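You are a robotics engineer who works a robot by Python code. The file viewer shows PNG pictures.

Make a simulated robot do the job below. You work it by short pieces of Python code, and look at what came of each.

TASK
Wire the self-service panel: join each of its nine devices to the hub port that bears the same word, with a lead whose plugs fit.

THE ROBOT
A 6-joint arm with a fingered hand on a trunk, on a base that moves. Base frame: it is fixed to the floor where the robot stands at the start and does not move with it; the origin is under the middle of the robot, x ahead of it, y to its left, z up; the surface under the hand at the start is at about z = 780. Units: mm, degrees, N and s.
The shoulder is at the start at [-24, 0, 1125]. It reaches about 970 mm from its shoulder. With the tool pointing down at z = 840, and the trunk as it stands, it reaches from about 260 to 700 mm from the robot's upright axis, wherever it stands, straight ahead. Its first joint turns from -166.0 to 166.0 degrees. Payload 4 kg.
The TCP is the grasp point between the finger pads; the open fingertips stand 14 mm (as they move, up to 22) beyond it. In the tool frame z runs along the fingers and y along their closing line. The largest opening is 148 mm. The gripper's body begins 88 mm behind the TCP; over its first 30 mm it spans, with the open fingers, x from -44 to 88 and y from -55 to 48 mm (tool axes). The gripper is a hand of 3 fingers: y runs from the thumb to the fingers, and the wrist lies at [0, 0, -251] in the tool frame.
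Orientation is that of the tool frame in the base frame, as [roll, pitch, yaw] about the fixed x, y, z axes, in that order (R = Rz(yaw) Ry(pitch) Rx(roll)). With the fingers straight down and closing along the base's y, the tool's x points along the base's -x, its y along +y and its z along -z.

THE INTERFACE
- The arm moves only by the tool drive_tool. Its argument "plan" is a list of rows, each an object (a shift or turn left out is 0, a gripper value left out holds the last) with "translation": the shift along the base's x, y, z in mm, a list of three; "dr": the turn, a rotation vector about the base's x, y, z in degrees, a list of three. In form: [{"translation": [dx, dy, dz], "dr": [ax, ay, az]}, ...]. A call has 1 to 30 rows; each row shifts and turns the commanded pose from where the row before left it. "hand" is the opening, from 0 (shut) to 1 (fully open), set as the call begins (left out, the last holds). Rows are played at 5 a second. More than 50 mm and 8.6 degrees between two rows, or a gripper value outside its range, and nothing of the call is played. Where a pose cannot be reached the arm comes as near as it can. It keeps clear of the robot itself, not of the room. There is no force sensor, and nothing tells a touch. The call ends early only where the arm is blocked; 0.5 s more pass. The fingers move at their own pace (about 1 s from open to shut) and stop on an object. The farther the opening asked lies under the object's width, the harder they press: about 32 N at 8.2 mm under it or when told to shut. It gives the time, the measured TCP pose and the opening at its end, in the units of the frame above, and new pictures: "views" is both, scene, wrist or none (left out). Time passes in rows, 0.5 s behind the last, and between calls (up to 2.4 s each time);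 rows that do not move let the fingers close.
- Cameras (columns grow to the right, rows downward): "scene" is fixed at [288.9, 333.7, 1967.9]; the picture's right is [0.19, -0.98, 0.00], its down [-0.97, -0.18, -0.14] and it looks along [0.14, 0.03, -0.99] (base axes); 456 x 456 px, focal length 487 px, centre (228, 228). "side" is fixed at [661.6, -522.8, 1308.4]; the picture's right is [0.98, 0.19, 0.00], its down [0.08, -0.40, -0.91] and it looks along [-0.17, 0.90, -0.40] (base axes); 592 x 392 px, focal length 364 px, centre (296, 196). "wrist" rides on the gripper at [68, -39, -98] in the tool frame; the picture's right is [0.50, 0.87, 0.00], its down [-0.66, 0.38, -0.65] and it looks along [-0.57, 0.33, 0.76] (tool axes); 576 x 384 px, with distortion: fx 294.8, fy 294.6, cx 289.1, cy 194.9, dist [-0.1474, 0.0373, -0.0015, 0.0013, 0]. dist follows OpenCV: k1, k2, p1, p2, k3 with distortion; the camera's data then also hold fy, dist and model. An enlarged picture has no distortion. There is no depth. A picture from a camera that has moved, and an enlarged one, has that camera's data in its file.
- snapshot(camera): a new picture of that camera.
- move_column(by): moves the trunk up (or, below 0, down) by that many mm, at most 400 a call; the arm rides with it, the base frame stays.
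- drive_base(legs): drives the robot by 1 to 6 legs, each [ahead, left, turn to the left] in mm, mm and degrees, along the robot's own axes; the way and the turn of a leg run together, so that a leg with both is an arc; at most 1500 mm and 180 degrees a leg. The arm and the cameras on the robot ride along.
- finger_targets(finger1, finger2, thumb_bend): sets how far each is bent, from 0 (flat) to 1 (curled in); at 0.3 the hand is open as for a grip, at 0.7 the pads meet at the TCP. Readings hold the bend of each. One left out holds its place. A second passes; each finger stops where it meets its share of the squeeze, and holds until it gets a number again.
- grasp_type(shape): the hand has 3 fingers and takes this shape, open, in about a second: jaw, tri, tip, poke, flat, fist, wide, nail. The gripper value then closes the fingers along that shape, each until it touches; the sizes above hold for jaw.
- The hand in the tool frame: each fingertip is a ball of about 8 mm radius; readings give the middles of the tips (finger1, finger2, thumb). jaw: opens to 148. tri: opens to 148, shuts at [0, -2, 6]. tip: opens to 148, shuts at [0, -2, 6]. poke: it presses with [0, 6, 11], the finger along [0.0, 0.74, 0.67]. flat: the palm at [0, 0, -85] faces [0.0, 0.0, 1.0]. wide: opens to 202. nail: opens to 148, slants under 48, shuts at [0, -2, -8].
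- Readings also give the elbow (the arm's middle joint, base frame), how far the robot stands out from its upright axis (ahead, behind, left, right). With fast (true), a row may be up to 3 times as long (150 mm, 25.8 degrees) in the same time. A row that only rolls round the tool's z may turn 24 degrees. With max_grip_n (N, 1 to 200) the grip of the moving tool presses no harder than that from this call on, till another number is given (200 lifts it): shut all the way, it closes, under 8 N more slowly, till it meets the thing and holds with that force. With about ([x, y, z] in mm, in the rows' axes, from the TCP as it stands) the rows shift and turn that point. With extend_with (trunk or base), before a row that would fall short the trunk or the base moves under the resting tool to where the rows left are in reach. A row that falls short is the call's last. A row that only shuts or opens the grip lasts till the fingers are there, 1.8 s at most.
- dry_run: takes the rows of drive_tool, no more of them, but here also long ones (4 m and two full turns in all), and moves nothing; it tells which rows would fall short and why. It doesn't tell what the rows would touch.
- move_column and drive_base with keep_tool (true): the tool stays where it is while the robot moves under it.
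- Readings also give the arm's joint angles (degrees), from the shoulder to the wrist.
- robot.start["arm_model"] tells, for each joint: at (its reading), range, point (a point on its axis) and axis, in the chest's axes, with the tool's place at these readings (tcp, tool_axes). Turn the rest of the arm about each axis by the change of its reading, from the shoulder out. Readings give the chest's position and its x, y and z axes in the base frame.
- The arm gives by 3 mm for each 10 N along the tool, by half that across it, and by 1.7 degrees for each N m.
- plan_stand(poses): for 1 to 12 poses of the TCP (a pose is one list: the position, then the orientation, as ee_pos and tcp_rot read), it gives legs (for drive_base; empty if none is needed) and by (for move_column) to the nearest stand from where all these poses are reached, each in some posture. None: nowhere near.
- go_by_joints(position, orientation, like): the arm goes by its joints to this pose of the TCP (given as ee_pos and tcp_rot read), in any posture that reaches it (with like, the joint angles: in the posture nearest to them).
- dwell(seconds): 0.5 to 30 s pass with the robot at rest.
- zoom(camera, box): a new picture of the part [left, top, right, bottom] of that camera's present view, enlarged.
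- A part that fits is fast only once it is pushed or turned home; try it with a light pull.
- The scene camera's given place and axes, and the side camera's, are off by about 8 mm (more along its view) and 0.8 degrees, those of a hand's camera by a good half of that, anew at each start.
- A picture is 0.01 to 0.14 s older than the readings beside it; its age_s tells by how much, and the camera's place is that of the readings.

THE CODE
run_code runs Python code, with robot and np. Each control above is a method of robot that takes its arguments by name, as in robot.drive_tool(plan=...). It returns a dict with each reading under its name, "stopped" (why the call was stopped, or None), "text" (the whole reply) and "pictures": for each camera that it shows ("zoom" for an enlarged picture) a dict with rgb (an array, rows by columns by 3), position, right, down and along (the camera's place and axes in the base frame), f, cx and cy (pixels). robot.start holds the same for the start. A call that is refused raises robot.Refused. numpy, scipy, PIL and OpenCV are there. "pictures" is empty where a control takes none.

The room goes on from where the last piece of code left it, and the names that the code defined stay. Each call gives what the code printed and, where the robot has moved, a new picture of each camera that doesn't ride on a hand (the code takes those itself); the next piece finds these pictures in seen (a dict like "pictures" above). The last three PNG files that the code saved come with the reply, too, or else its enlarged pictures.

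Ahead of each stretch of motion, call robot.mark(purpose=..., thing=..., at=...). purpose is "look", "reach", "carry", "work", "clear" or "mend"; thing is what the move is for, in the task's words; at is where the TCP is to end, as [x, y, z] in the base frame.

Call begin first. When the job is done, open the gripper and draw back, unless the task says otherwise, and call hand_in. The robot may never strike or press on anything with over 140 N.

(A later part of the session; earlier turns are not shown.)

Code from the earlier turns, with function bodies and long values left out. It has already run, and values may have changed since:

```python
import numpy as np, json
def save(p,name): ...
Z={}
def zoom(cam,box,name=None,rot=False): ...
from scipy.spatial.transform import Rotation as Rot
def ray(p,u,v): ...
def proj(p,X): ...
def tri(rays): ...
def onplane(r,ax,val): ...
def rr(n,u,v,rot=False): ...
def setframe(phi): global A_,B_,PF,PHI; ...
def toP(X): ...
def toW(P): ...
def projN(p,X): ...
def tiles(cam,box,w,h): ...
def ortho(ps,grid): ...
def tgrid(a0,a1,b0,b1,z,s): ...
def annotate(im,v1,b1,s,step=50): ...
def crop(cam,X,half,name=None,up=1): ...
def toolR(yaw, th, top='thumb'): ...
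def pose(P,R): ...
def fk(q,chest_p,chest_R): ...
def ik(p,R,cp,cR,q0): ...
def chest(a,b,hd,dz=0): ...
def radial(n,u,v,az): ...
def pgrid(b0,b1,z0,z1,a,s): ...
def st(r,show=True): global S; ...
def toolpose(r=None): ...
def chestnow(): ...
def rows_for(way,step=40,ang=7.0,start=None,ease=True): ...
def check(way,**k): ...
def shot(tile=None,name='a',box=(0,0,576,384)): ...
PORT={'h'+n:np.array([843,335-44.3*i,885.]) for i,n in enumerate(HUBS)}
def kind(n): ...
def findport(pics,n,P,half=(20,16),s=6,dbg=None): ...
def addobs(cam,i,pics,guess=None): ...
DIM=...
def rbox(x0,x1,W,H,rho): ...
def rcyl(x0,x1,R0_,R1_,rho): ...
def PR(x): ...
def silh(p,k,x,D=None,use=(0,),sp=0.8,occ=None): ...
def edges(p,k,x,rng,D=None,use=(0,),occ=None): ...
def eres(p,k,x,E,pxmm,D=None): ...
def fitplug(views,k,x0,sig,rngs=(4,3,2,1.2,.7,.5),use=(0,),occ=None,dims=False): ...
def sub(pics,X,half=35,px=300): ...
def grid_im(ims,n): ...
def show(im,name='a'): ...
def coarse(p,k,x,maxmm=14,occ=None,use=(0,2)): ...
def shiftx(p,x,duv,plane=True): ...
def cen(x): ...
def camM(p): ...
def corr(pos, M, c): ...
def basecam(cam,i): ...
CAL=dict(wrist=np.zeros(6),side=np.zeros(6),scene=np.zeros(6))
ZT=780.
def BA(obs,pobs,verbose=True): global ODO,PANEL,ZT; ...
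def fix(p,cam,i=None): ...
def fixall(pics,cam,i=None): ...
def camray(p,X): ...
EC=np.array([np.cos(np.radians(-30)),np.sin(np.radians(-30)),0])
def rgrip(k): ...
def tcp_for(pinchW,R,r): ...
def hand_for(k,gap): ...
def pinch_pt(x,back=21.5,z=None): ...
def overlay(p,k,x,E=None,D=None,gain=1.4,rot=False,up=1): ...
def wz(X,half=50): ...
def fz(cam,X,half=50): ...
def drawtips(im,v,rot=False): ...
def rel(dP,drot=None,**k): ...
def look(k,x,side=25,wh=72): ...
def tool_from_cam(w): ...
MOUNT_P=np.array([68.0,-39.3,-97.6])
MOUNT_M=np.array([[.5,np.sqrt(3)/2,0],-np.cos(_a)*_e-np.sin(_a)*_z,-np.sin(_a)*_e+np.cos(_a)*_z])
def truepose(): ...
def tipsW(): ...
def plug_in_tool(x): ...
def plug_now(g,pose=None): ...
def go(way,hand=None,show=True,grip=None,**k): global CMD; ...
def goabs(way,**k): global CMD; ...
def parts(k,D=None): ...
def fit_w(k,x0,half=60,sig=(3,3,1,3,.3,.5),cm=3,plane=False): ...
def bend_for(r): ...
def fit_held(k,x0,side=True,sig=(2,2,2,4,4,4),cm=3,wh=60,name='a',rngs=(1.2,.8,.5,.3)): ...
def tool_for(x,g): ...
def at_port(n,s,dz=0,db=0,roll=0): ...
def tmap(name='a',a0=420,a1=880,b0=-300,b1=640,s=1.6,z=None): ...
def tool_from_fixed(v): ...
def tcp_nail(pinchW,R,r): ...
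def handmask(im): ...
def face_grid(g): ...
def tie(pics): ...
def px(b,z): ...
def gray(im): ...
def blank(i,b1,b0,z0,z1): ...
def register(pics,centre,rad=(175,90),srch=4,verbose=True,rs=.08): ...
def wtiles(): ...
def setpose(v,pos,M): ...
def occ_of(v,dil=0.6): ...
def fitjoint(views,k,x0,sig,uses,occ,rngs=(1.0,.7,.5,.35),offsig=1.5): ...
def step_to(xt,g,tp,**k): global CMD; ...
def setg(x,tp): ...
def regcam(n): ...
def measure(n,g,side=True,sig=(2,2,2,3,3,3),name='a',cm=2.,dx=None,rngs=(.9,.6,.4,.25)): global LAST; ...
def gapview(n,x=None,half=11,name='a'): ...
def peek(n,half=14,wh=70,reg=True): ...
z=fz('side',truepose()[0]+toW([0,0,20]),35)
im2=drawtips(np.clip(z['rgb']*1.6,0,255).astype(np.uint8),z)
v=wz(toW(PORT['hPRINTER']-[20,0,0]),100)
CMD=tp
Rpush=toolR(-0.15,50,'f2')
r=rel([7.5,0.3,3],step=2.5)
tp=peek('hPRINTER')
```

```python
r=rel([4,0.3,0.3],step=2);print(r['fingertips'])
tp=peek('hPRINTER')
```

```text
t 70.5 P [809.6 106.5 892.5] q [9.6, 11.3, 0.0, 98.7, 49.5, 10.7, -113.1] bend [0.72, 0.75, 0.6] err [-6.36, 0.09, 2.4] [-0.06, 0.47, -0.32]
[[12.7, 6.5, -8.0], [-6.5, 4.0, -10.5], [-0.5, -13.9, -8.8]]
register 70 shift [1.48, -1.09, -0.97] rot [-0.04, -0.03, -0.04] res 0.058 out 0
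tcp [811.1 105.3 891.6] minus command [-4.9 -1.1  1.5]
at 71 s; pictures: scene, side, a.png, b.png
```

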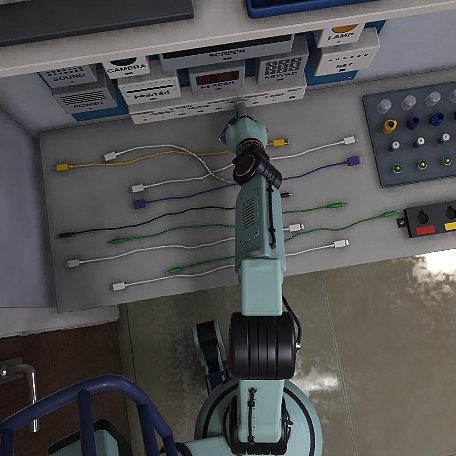

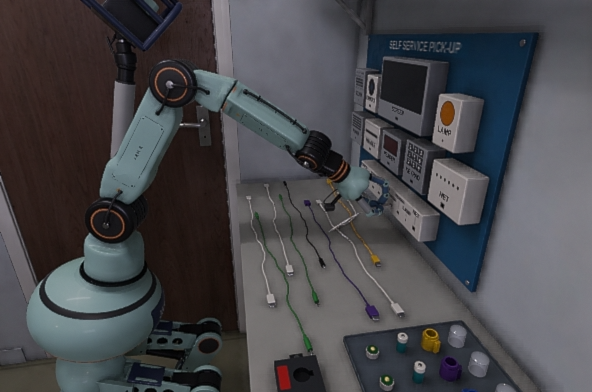

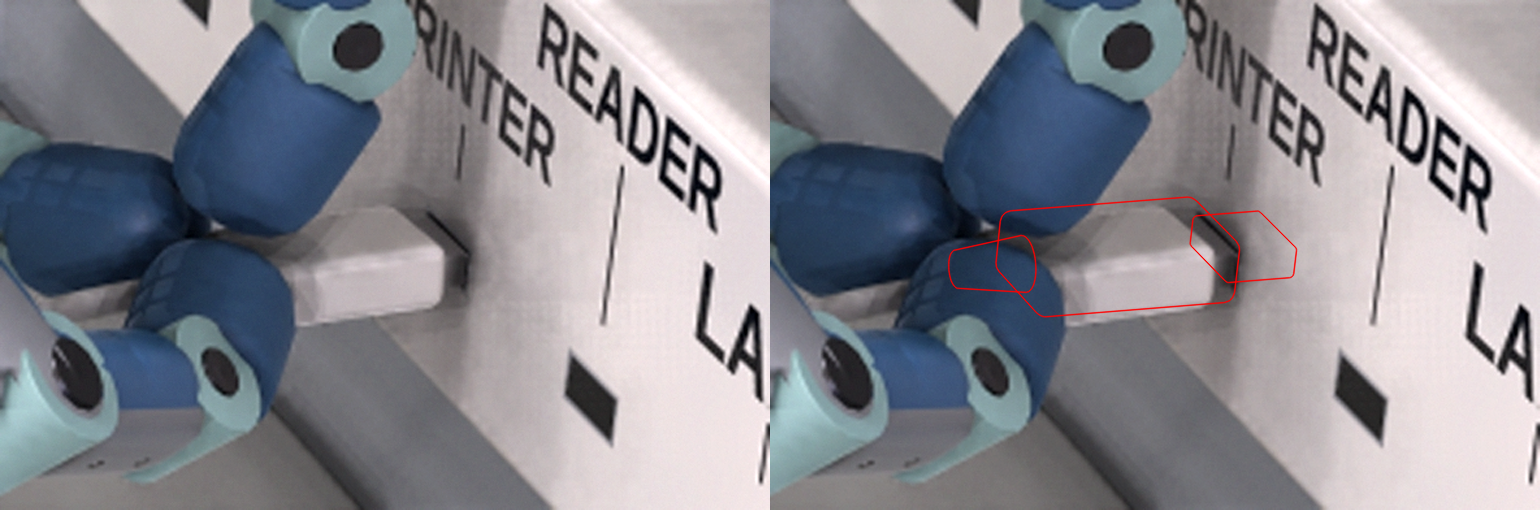

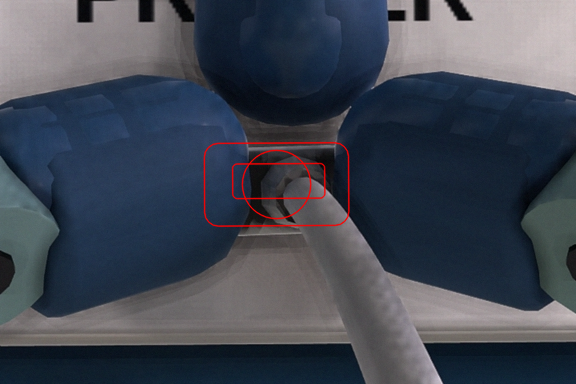

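```python
r=rel([3,1.2,0],step=1.5);print(r['fingertips'])
tp=peek('hPRINTER')
```

```text
t 71.7 P [814.8 108.9 891.3] q [9.3, 11.7, 0.0, 98.0, 47.8, 10.6, -111.2] bend [0.72, 0.75, 0.6] err [-4.25, 1.32, 1.24] [-0.01, 0.22, -0.34]
[[12.7, 6.5, -8.0], [-6.5, 4.0, -10.5], [-0.5, -13.9, -8.8]]
register 69 shift [0.06, -1.78, -0.04] rot [0.04, -0.08, -0.1] res 0.043 out 0
tcp [814.8 107.  891.2] minus command [-4.2 -0.6  1.1]
at 72 s; pictures: scene, side, a.png, b.png
```

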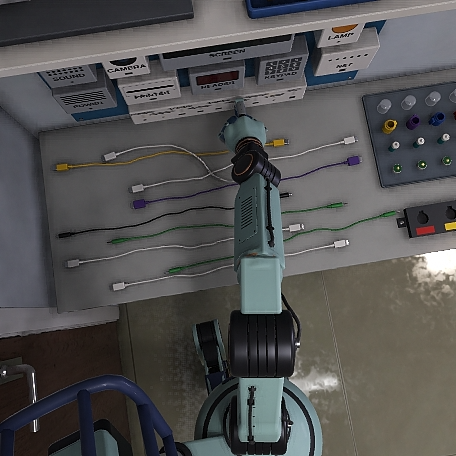

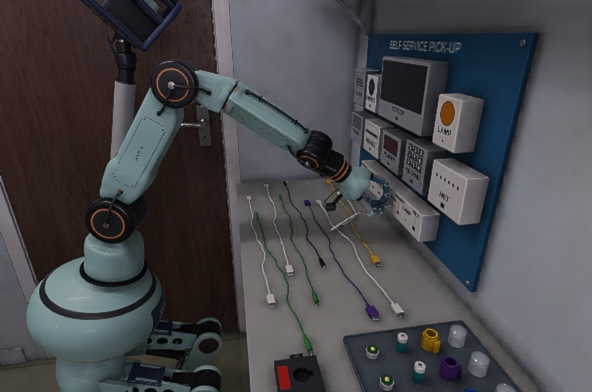

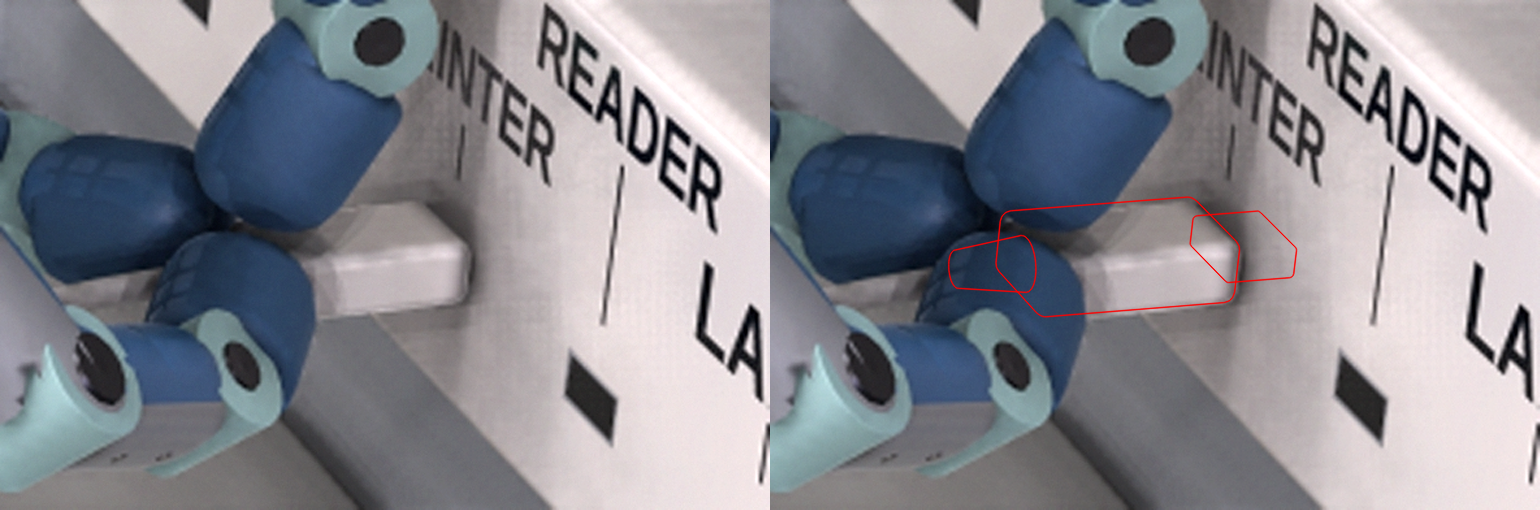

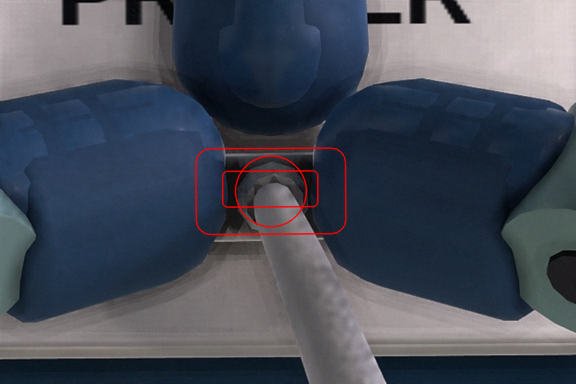

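```python
r=rel([2.2,0,0],step=1.2);print(r['fingertips'])
tp=peek('hPRINTER')
```

```text
t 72.5 P [815.6 109.2 891. ] q [9.2, 11.9, 0.0, 97.6, 46.4, 10.9, -109.9] bend [0.72, 0.75, 0.6] err [-5.63, 1.64, 0.87] [-0.08, 0.48, -0.29]
[[12.2, 7.4, -8.9], [-6.5, 4.0, -10.5], [0.6, -15.3, -8.2]]
register 67 shift [0.36, -2.04, 1.13] rot [-0.06, -0.05, -0.07] res 0.05 out 0
tcp [815.9 107.1 892.2] minus command [-5.3 -0.5  2.1]
at 72 s; pictures: scene, side, a.png, b.png
```

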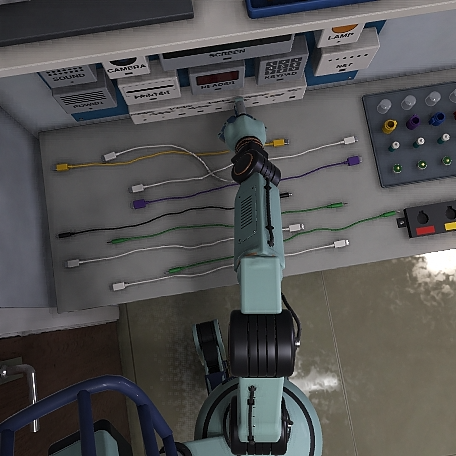

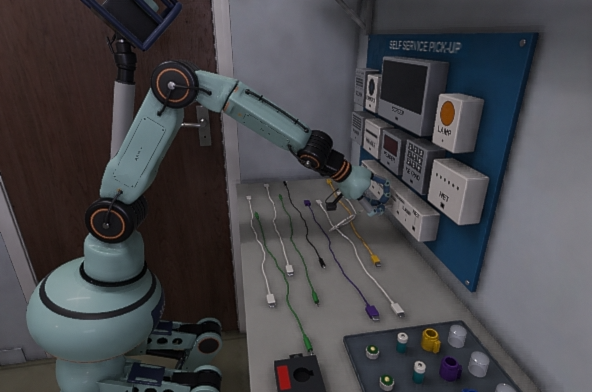

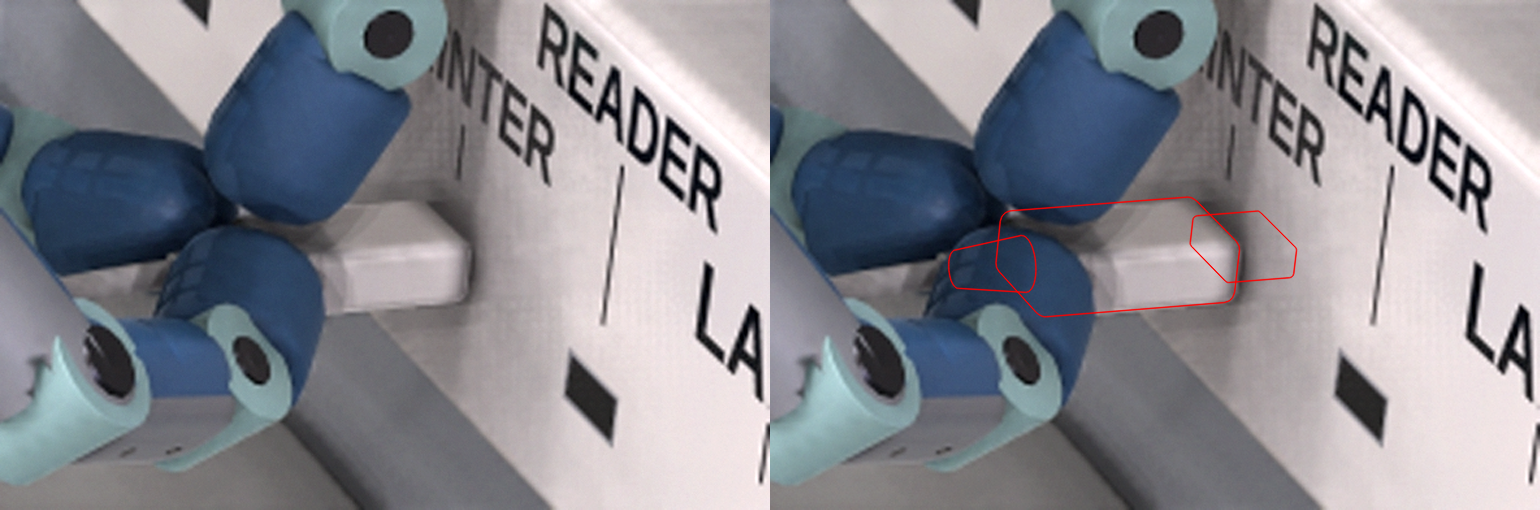

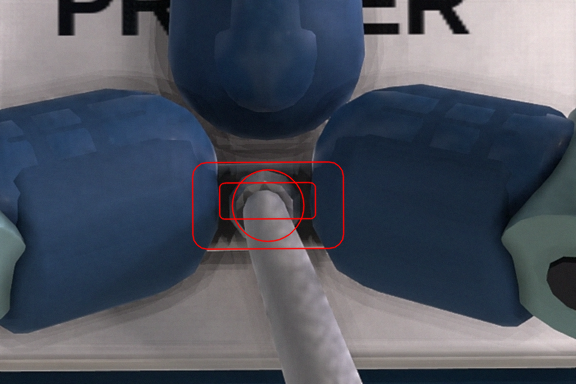

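```python
DONE=['hPRINTER']
pw=toW([745,190,965]);robot.mark(purpose='clear',thing='white USB plug in hub port PRINTER',at=[float(a) for a in pw])
way=[(CMD[0]+toW([-16,0,1]),CMD[1]),(CMD[0]+toW([-32,2,22]),CMD[1]),(pw,toolR(20,44,'f2'))]
print(check(way,step=25))
r=go(way,step=25)
tmap('a');s=gapview('hPRINTER',half=14,name='b')
z=fz('side',toW([750,150,830]),75);show(np.clip(z['rgb']*1.4,0,255).astype(np.uint8),'c')
```

```text
[[   9.6   10.9   99.8   55.5   10.4 -119.3    0.   807.1  107.5  890.9  614.8  108.  1052.2]
 [   9.9    7.5  101.8   50.3   11.4 -114.1    0.   791.4  108.9  909.1  599.1  109.4 1070.5]
 [  10.9    5.   102.    48.5   16.8 -115.2    0.   777.7  116.5  925.4  589.2  104.2 1090.7]
 [  11.3    3.   101.4   46.4   22.4 -115.9    0.   765.9  130.4  939.9  583.2  103.5 1109.8]
 [  10.6    1.6  100.5   43.7   27.3 -115.7    0.   756.   150.7  952.3  580.2  109.7 1126.8]
 [   8.8    0.5   99.4   40.8   31.3 -114.7    0.   747.8  177.5  962.1  580.3  123.  1140.9]
 [   7.7    0.3   98.9   39.6   32.6 -114.2    0.   745.   190.   965.   581.2  130.4 1145.6]]
t 74.3 P [745.4 190.8 965.6] q [7.6, -0.1, 0.0, 99.2, 39.4, 32.5, -113.8] bend [0.72, 0.72, 0.61] err [0.38, 0.76, 0.6] [-0.03, -0.09, -0.17]
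at 74 s; pictures: scene, side, a.png, b.png, c.png
```

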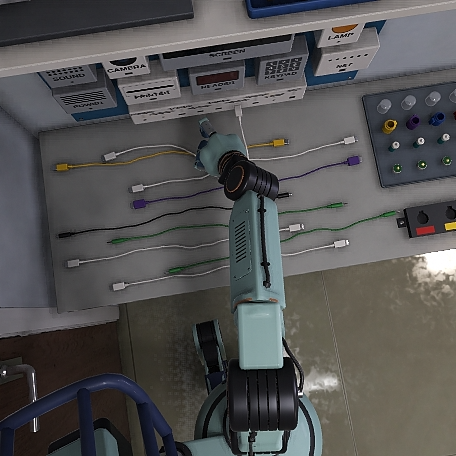

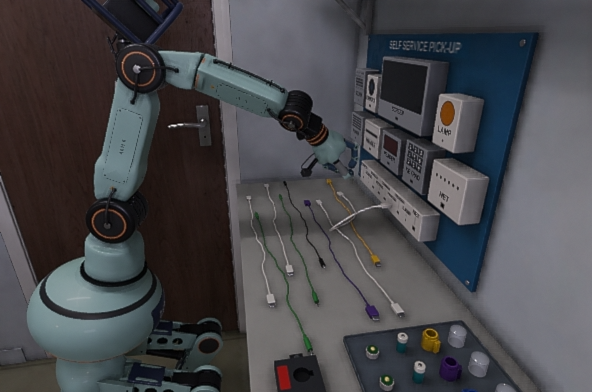

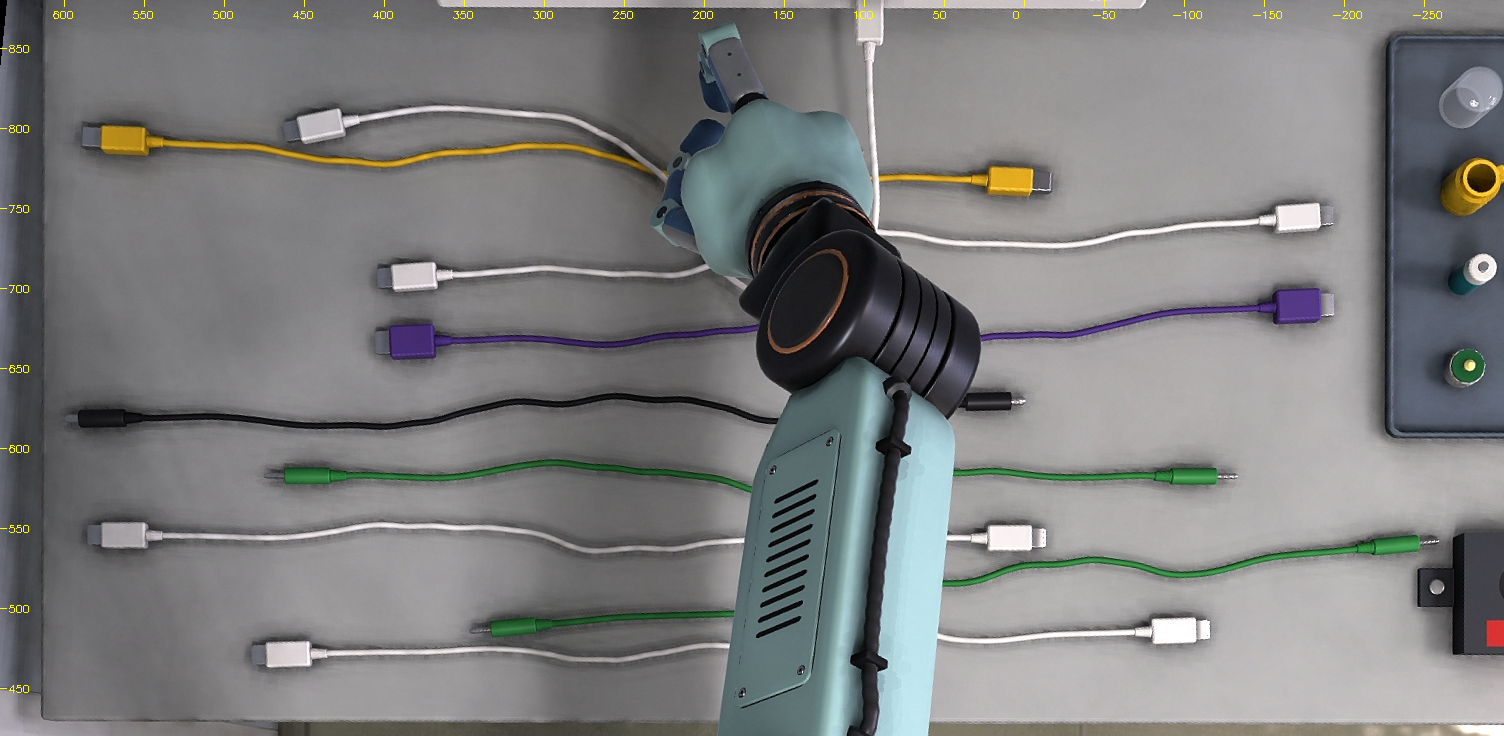

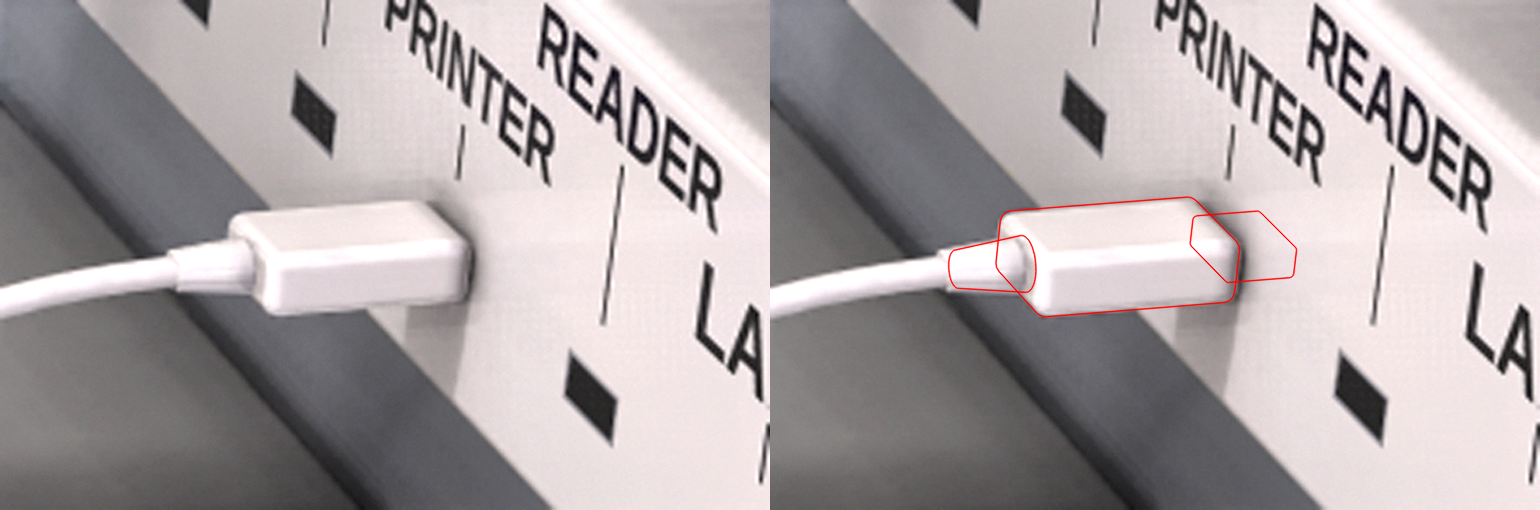

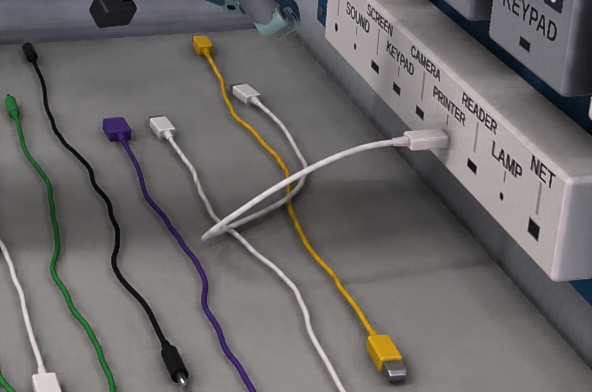

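```python
def cam_from_tool(tp):
    pos,M=corr(MOUNT_P,MOUNT_M,CAL['wrist']);return tp[0]+tp[1]@pos,M@tp[1].T
def find_scene(k,guess,name='a',search=8,yaws=(0,)):
    x0=np.array([guess[0],guess[1],ZT+DIM[k]['H']/2,guess[2],0,0.]);c=fz('scene',cen(x0),19);best=None
    for dy in yaws:
        xx=x0+np.array([0,0,0,dy,0,0]);xx[:3]+=toP(cen(x0)-cen(xx));duv,sc=coarse(c,k,xx,search,use=(0,1,2))
        if best is None or sc>best[0]: best=(sc,shiftx(c,xx,duv))
    x,EE,D=fitplug([c],k,best[1],[3,3,.01,6,.01,.01],rngs=(2,1.2,.7,.5));im=overlay(c,k,x,EE[0][0],gain=1.7)
    if name: show(im,name)
    print('scene',x,round(best[0],2));return x,im
def grasp_pose(k,x,th,back,hc,r_open,yoff=0,roll=0):
    """hc: height of the tip middles over the table while open"""
    R=toolR(x[3]+yoff,th,'f2');t,Rp=PR(x);rc=(DIM[k]['W']/2+6.6)/0.866
    if roll: R=Rot.from_rotvec(np.radians(roll)*Rp[:,0]).as_matrix()@R
    p=tcp_nail(t-back*Rp[:,0],R,rc);p[2]=t[2]-DIM[k]['H']/2+hc-(R@(EC*r_open/2+np.array([0,0,-8.])))[2];return p,R
def hv(r): return (r-8)/74
x,_=find_scene('usb',(800,453,98),yaws=(-4,0,4));XP=x
pg,Rg=grasp_pose('usb',x,42,23,11.3,23.5,yoff=79-x[3]);d=PR(x)[1][:,0]
pre=pg+[0,0,13]-8*d
way=[(toW([745,340,900]),toolR(55,42,'f2')),(toW([785,420,830]),Rg),(pre,Rg)]
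print(check(way,step=35));print(toP(pg))
```

```text
scene [798.4 452.5 783.8 101.2  -0.   -0. ] 0.39
[[   6.7    0.2   99.7   41.6   33.5 -118.2    0.   741.6  207.5  960.2  582.4  138.  1141.4]
 [   4.5    1.2   99.9   44.2   35.4 -124.4    0.   737.   238.4  950.1  587.8  151.8 1132.4]
 [   2.5    3.    99.1   46.    37.6 -130.     0.   734.8  268.   938.3  597.5  165.5 1121.8]
 [   0.5    5.6   97.4   47.2   40.  -135.1    0.   735.4  295.9  925.2  611.9  179.1 1109.8]
 [  -1.3    9.1   94.4   47.7   42.9 -139.4    0.   739.6  322.2  910.9  631.3  192.6 1096.6]
 [  -2.8   13.5   89.9   47.6   46.3 -143.2    0.   747.5  346.6  895.7  655.6  206.  1082.2]
 [  -4.3   18.6   84.5   47.3   49.9 -146.9    0.   757.8  370.4  878.1  682.7  220.1 1064.6]
 [  -5.6   24.4   77.9   46.6   53.9 -150.     0.   769.1  393.2  858.3  711.9  235.3 1044.8]
 [  -6.8   30.8   69.9   45.4   58.7 -152.5    0.   780.9  413.8  837.2  742.5  250.3 1023.7]
 [  -7.8   36.4   63.1   44.6   60.3 -152.3    0.   797.4  429.2  815.   765.3  264.3 1001.5]
 [  -8.1   38.8   60.    44.3   60.6 -151.6    0.   806.6  433.4  805.5  774.6  268.5  992. ]]
[805.  441.3 792.5]
at 74 s; pictures: a.png
```

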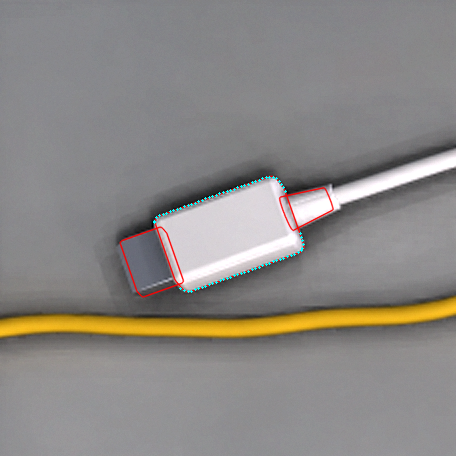

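```python
print(toP(CMD[0]), S['ee_pos'] if 'ee_pos' in S else S.keys())
```

```text
[745. 190. 965.] [628.2, 441.9, 967.2]
at 74 s; pictures: none, as the robot has not moved
```

```python
tmap('a')
r=robot.snapshot(camera='side'); 
from PIL import Image
Image.fromarray(r['pictures']['side']['rgb']).resize((1184,784),Image.LANCZOS).save('b.png')
```

```text
at 74 s; pictures: a.png, b.png
```

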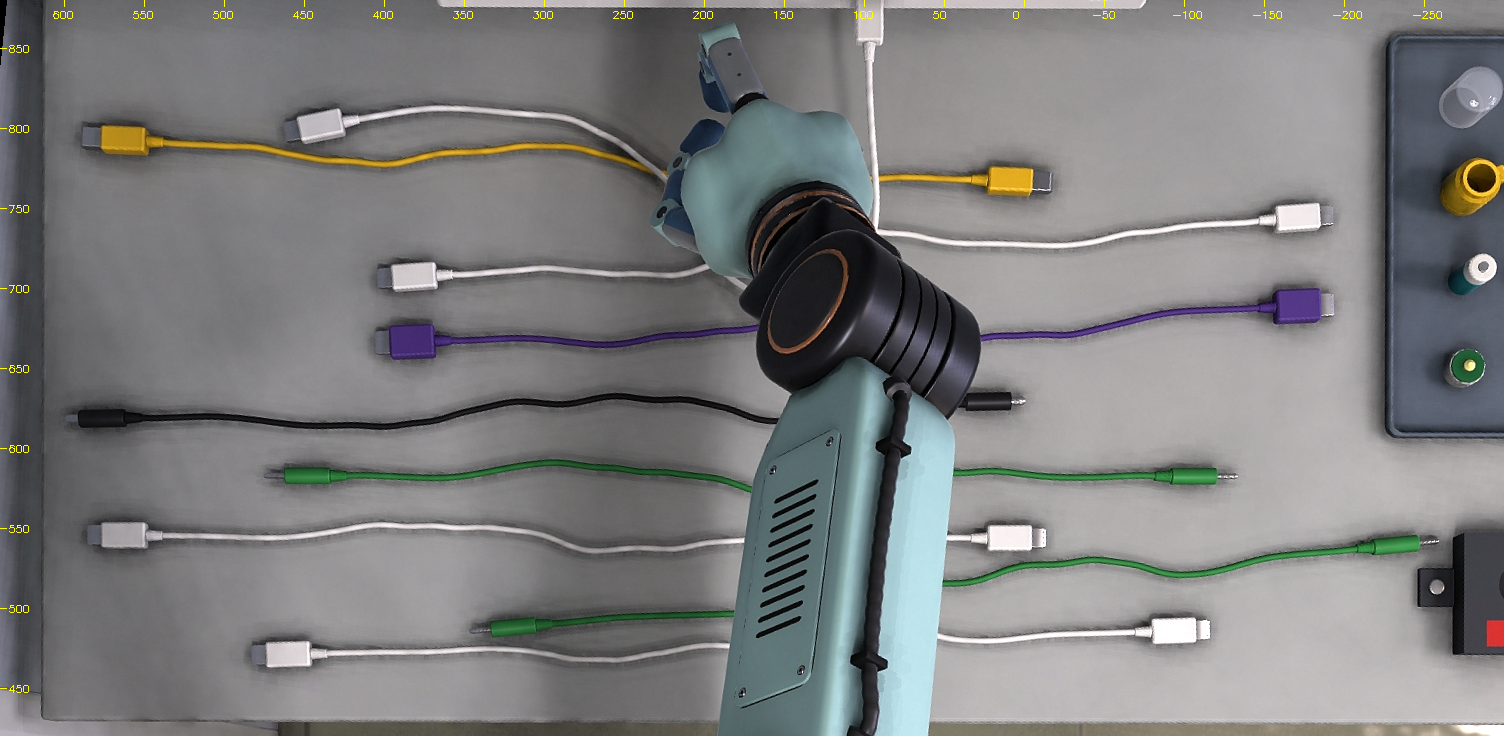

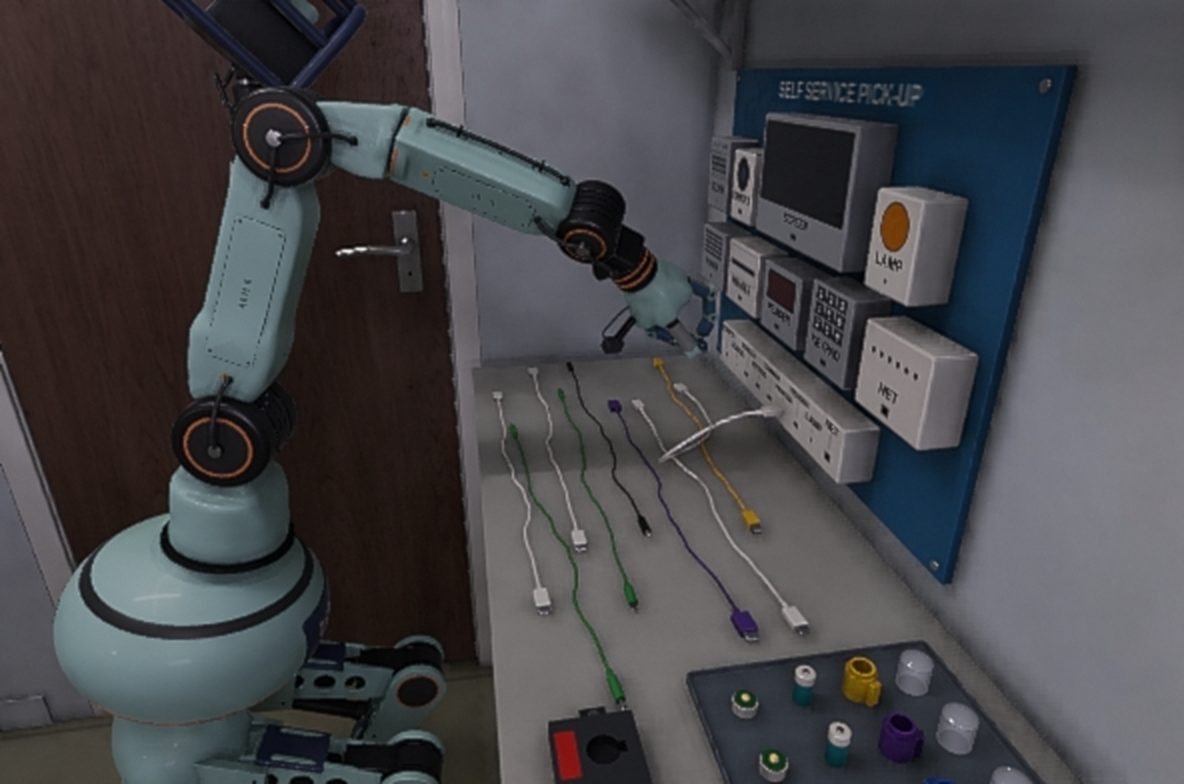

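```python
print(XP, toP(pg), toP(pre))
print([ (toP(w[0])) for w in way])
np.set_printoptions(linewidth=200,suppress=True,precision=1)
print(check(way,step=30,ang=6))
print(EC, DIM, S['fingertips'], S['bend'])
```

```text
[798.4 452.5 783.8 101.2  -0.   -0. ] [805.  441.3 792.5] [806.6 433.4 805.5]
[array([745., 340., 900.]), array([785., 420., 830.]), array([806.6, 433.4, 805.5])]
[[   6.9    0.2   99.7   41.4   33.4 -117.6    0.   742.2  204.6  961.1  582.1  136.7 1142.1]
 [   5.1    0.9   99.9   43.6   34.9 -122.9    0.   738.   230.5  952.9  586.   148.2 1134.9]
 [   3.3    2.1   99.6   45.3   36.6 -127.7    0.   735.4  255.5  943.5  592.8  159.6 1126.5]
 [   1.7    4.    98.5   46.6   38.5 -132.1    0.   734.7  279.5  933.1  602.8  171.  1117.1]
 [   0.1    6.4   96.8   47.4   40.6 -136.2    0.   736.1  302.4  921.8  616.1  182.3 1106.7]
 [  -1.4    9.4   94.1   47.7   43.1 -139.7    0.   740.   324.   909.8  632.9  193.6 1095.7]
 [  -2.7   13.    90.4   47.5   45.9 -142.8    0.   746.6  344.3  897.2  653.2  204.7 1083.8]
 [  -3.9   17.2   86.1   47.5   48.9 -146.     0.   754.9  364.2  883.   675.4  216.3 1069.5]
 [  -5.1   21.8   81.    47.    52.1 -148.8    0.   764.1  383.6  867.   699.1  228.7 1053.5]
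 [  -6.1   26.9   74.9   46.2   55.7 -151.1    0.   773.8  401.8  849.9  724.1  241.4 1036.4]
 [  -7.    32.4   67.7   45.1   59.9 -153.     0.   783.8  418.1  832.2  749.8  253.7 1018.7]
 [  -7.9   36.8   62.6   44.5   60.4 -152.2    0.   798.9  429.9  813.4  766.9  265.1  999.9]
 [  -8.1   38.8   60.    44.3   60.6 -151.6    0.   806.6  433.4  805.5  774.6  268.5  992. ]]
[ 0.9 -0.5  0. ] {'usb': {'L': 27.3, 'W': 15.7, 'H': 9.0, 'tl': 8.5, 'tw': 12.0, 'th': 4.5}, 'hdmi': {'L': 27.3, 'W': 19.4, 'H': 10.5, 'tl': 8.5, 'tw': 14.0, 'th': 4.5}, 'rj': {'L': 26.7, 'W': 14.3, 'H': 12.0, 'tl': 11.5, 'tw': 11.7, 'th': 8.0}, 'jack': {'L': 28.0, 'W': 10.0, 'H': 10.0, 'tl': 12.5, 'tw': 3.5, 'th': 3.5}, 'barrel': {'L': 28.0, 'W': 11.0, 'H': 11.0, 'tl': 8.5, 'tw': 5.5, 'th': 5.5}} [[11.0, 6.0, -8.1], [-11.3, 7.6, -7.3], [-0.7, -12.8, -8.0]] [0.72, 0.72, 0.61]
at 74 s; pictures: none, as the robot has not moved
```

```python
robot.mark(purpose='reach',thing='white lead, second plug (PRINTER)',at=[float(v) for v in pg])
go(way,hand=hv(23.5),step=35,ang=7,grip=12)
v,s=look('usb',XP)
im=fz('scene',cen(XP),24);show(drawtips(overlay(im,'usb',XP),im),'b')
```

```text
t 76.9 P [803.8 435.  804.5] q [-8.3, 38.8, 0.0, 59.7, 43.8, 60.7, -150.9] bend [0.67, 0.67, 0.55] err [-2.82, 1.6, -1.02] [-0.32, 0.21, -0.01]
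at 77 s; pictures: scene, side, a.png, b.png
```

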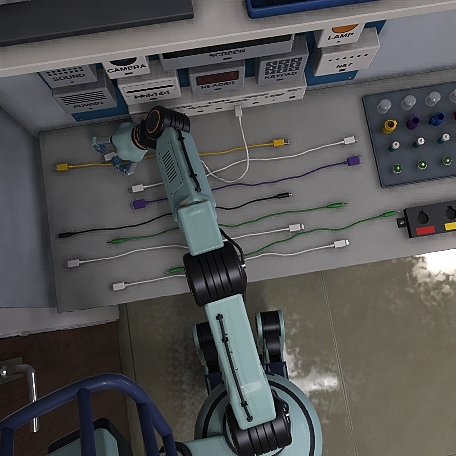

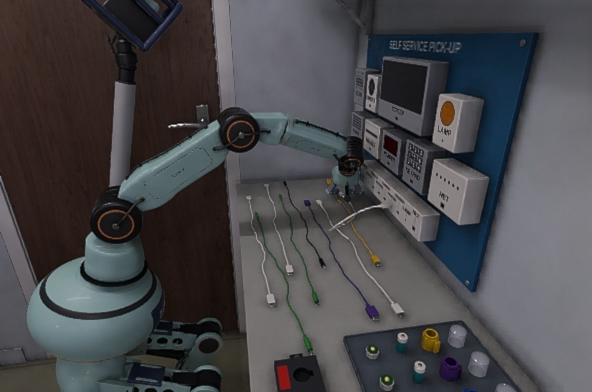

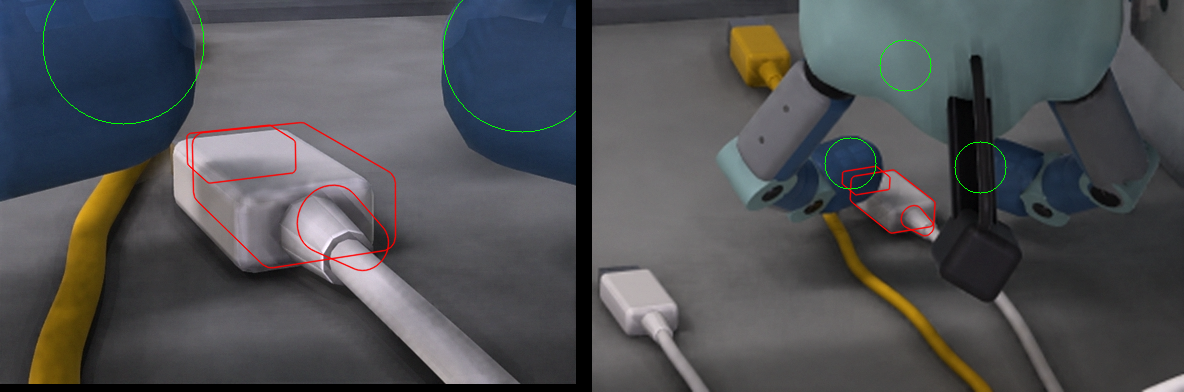

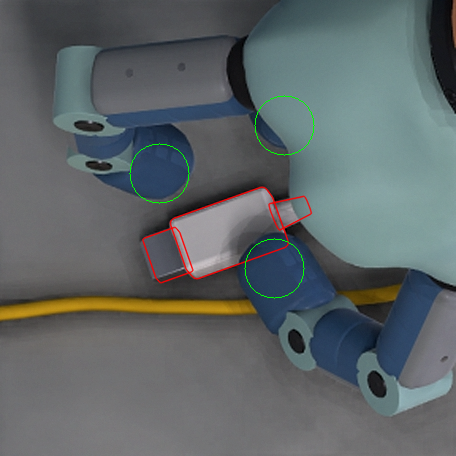

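```python
np.set_printoptions(linewidth=200,suppress=True,precision=2)
x,v,E=fit_w('usb',XP,cm=4)
show(overlay(v,'usb',x,E,rot=True,gain=1.8))
tp=truepose()
print(x,len(E))
print('cam tcp',toP(tp[0]),'reading',toP(S['ee_pos']),'cmd',toP(CMD[0]))
print('plug by cmd',plug_now(setg(x,tp),CMD))
print(toP(tipsW()[0]),toP(tipsW()[1]),toP(tipsW()[2]))
```

```text
[796.17 454.33 782.6  101.73   0.02   0.24] 59
cam tcp [803.78 435.01 804.46] reading [806.06 434.94 805.9 ] cmd [806.6  433.41 805.48]
plug by cmd [799.07 452.85 783.7  101.75   0.29  -0.02]
[782.63 424.82 803.8 ] [805.41 446.77 825.44] [821.37 417.48 802.4 ]
at 77 s; pictures: a.png
```

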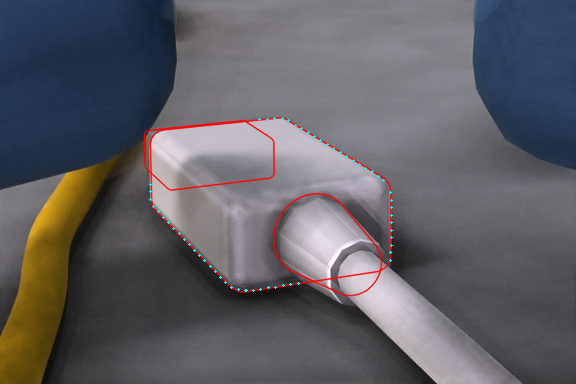

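```python
XP=np.array([799.0,452.8,783.8,101.6,0,0])
pg,Rg=grasp_pose('usb',XP,42,23,11.3,23.5,yoff=79-XP[3])
go([(pg,Rg)],step=10)
v,s=look('usb',XP)
print(S['fingertips'])
```

```text
t 77.7 P [805.55 442.27 792.06] q [-9.0, 39.7, 0.0, 60.3, 44.3, 59.1, -151.5] bend [0.67, 0.67, 0.55] err [-0.28, 0.66, -0.45] [-0.24, 0.14, -0.24]
[[18.9, 10.8, -8.8], [-19.4, 12.0, -7.8], [-0.2, -23.7, -7.7]]
at 78 s; pictures: scene, side, a.png
```

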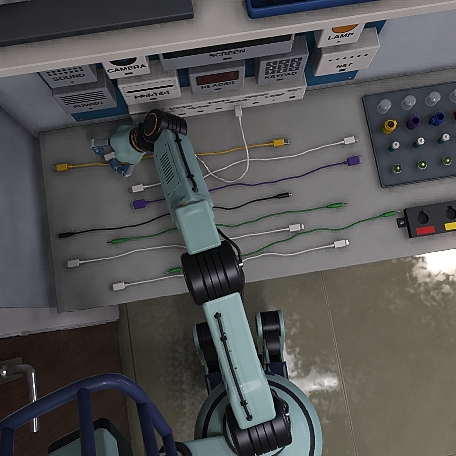

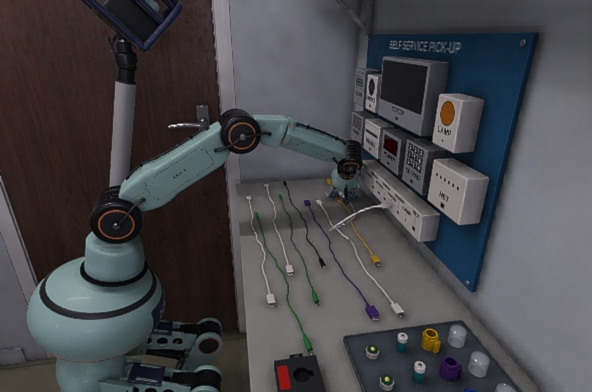

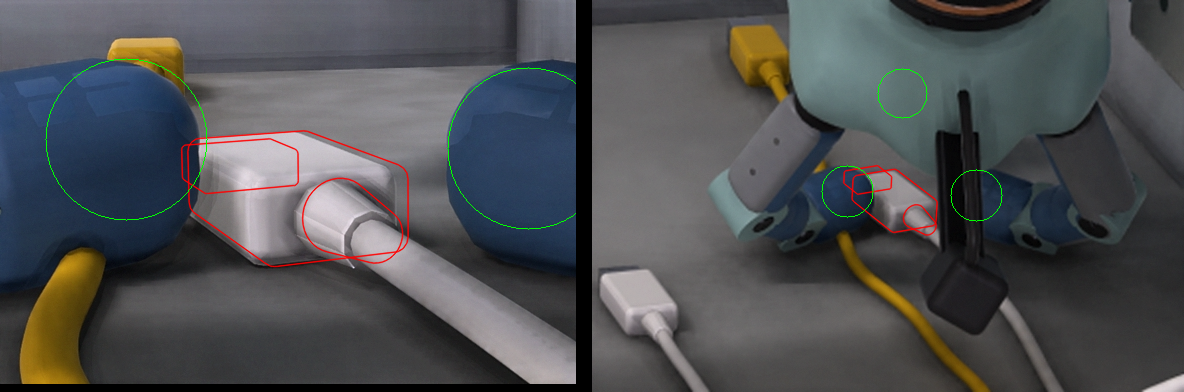

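```python
rel([-0.4,2.2,0.0],hand=0,grip=12)
x,v,E=fit_w('usb',XP+np.array([0,0,0,-8,0,0]),cm=4)
v,s=look('usb',x)
print(x,S['fingertips'],S['bend'])
im=fz('scene',cen(XP),24);show(drawtips(overlay(im,'usb',XP),im),'b')
```

```text
t 78.3 P [804.39 444.83 791.95] q [-9.2, 39.6, 0.0, 60.5, 44.3, 58.9, -151.4] bend [0.7, 0.71, 0.6] err [-1.04, 1.01, -0.57] [-0.22, 0.04, -0.13]
[801.11 455.99 783.34  93.96  -0.03   0.12] [[15.4, 8.9, -8.0], [-15.0, 8.8, -8.1], [-0.1, -17.6, -8.5]] [0.7, 0.71, 0.6]
at 78 s; pictures: scene, side, a.png, b.png
```

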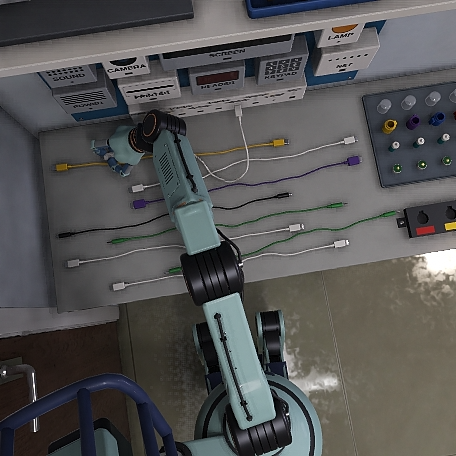

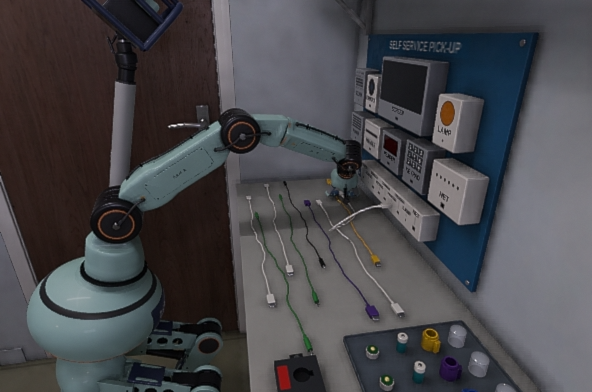

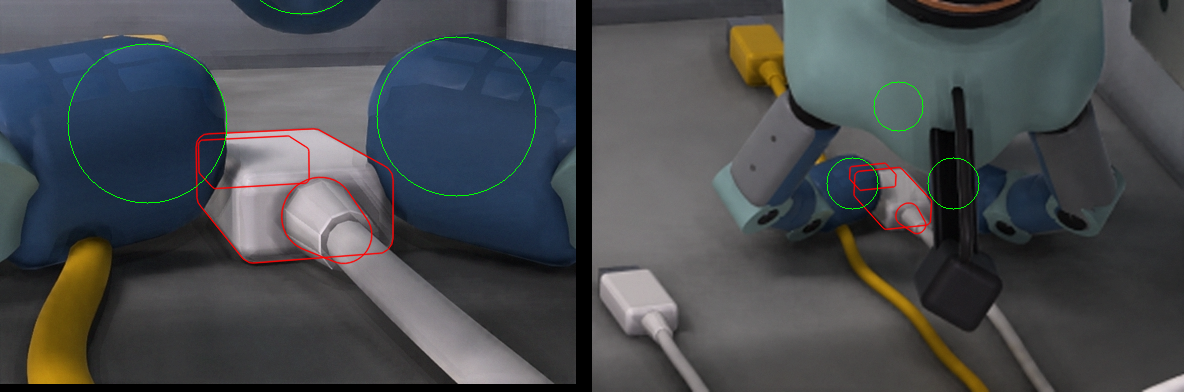

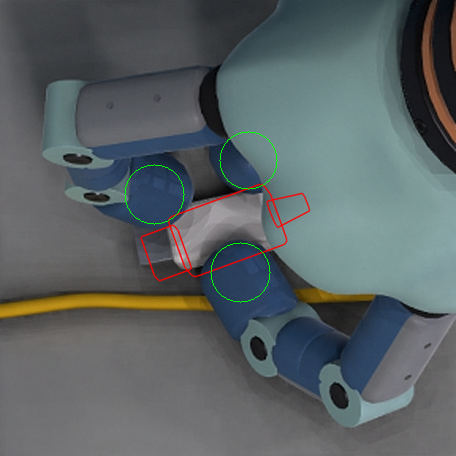

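```python
G=setg(x,truepose())
robot.mark(purpose='carry',thing='white lead plug to the PRINTER device',at=[float(v) for v in toW(PORT['PRINTER']-[35,0,-5])])
rel([-3,-2,18],step=7)
x0=plug_now(G)
x,xs,ims=fit_held('usb',x0,sig=(2,2,2,8,6,6))
print(x0,x,xs,S['fingertips'],S['bend'])
```

```text
t 79.7 P [802.96 443.05 809.92] q [-9.1, 37.9, 0.0, 60.6, 43.7, 60.0, -150.2] bend [0.72, 0.75, 0.63] err [0.53, 1.24, -0.6] [-0.23, 0.04, -0.22]
[799.69 454.22 801.31  93.88  -0.04   0.11] [797.66 454.51 800.51  96.1    1.26  -0.27] [798.58 454.94 802.2   96.1    1.26  -0.27] [[10.8, 5.6, -8.5], [-4.7, 2.8, -7.9], [0.0, -9.5, -6.5]] [0.72, 0.75, 0.63]
at 80 s; pictures: scene, side, a.png
```

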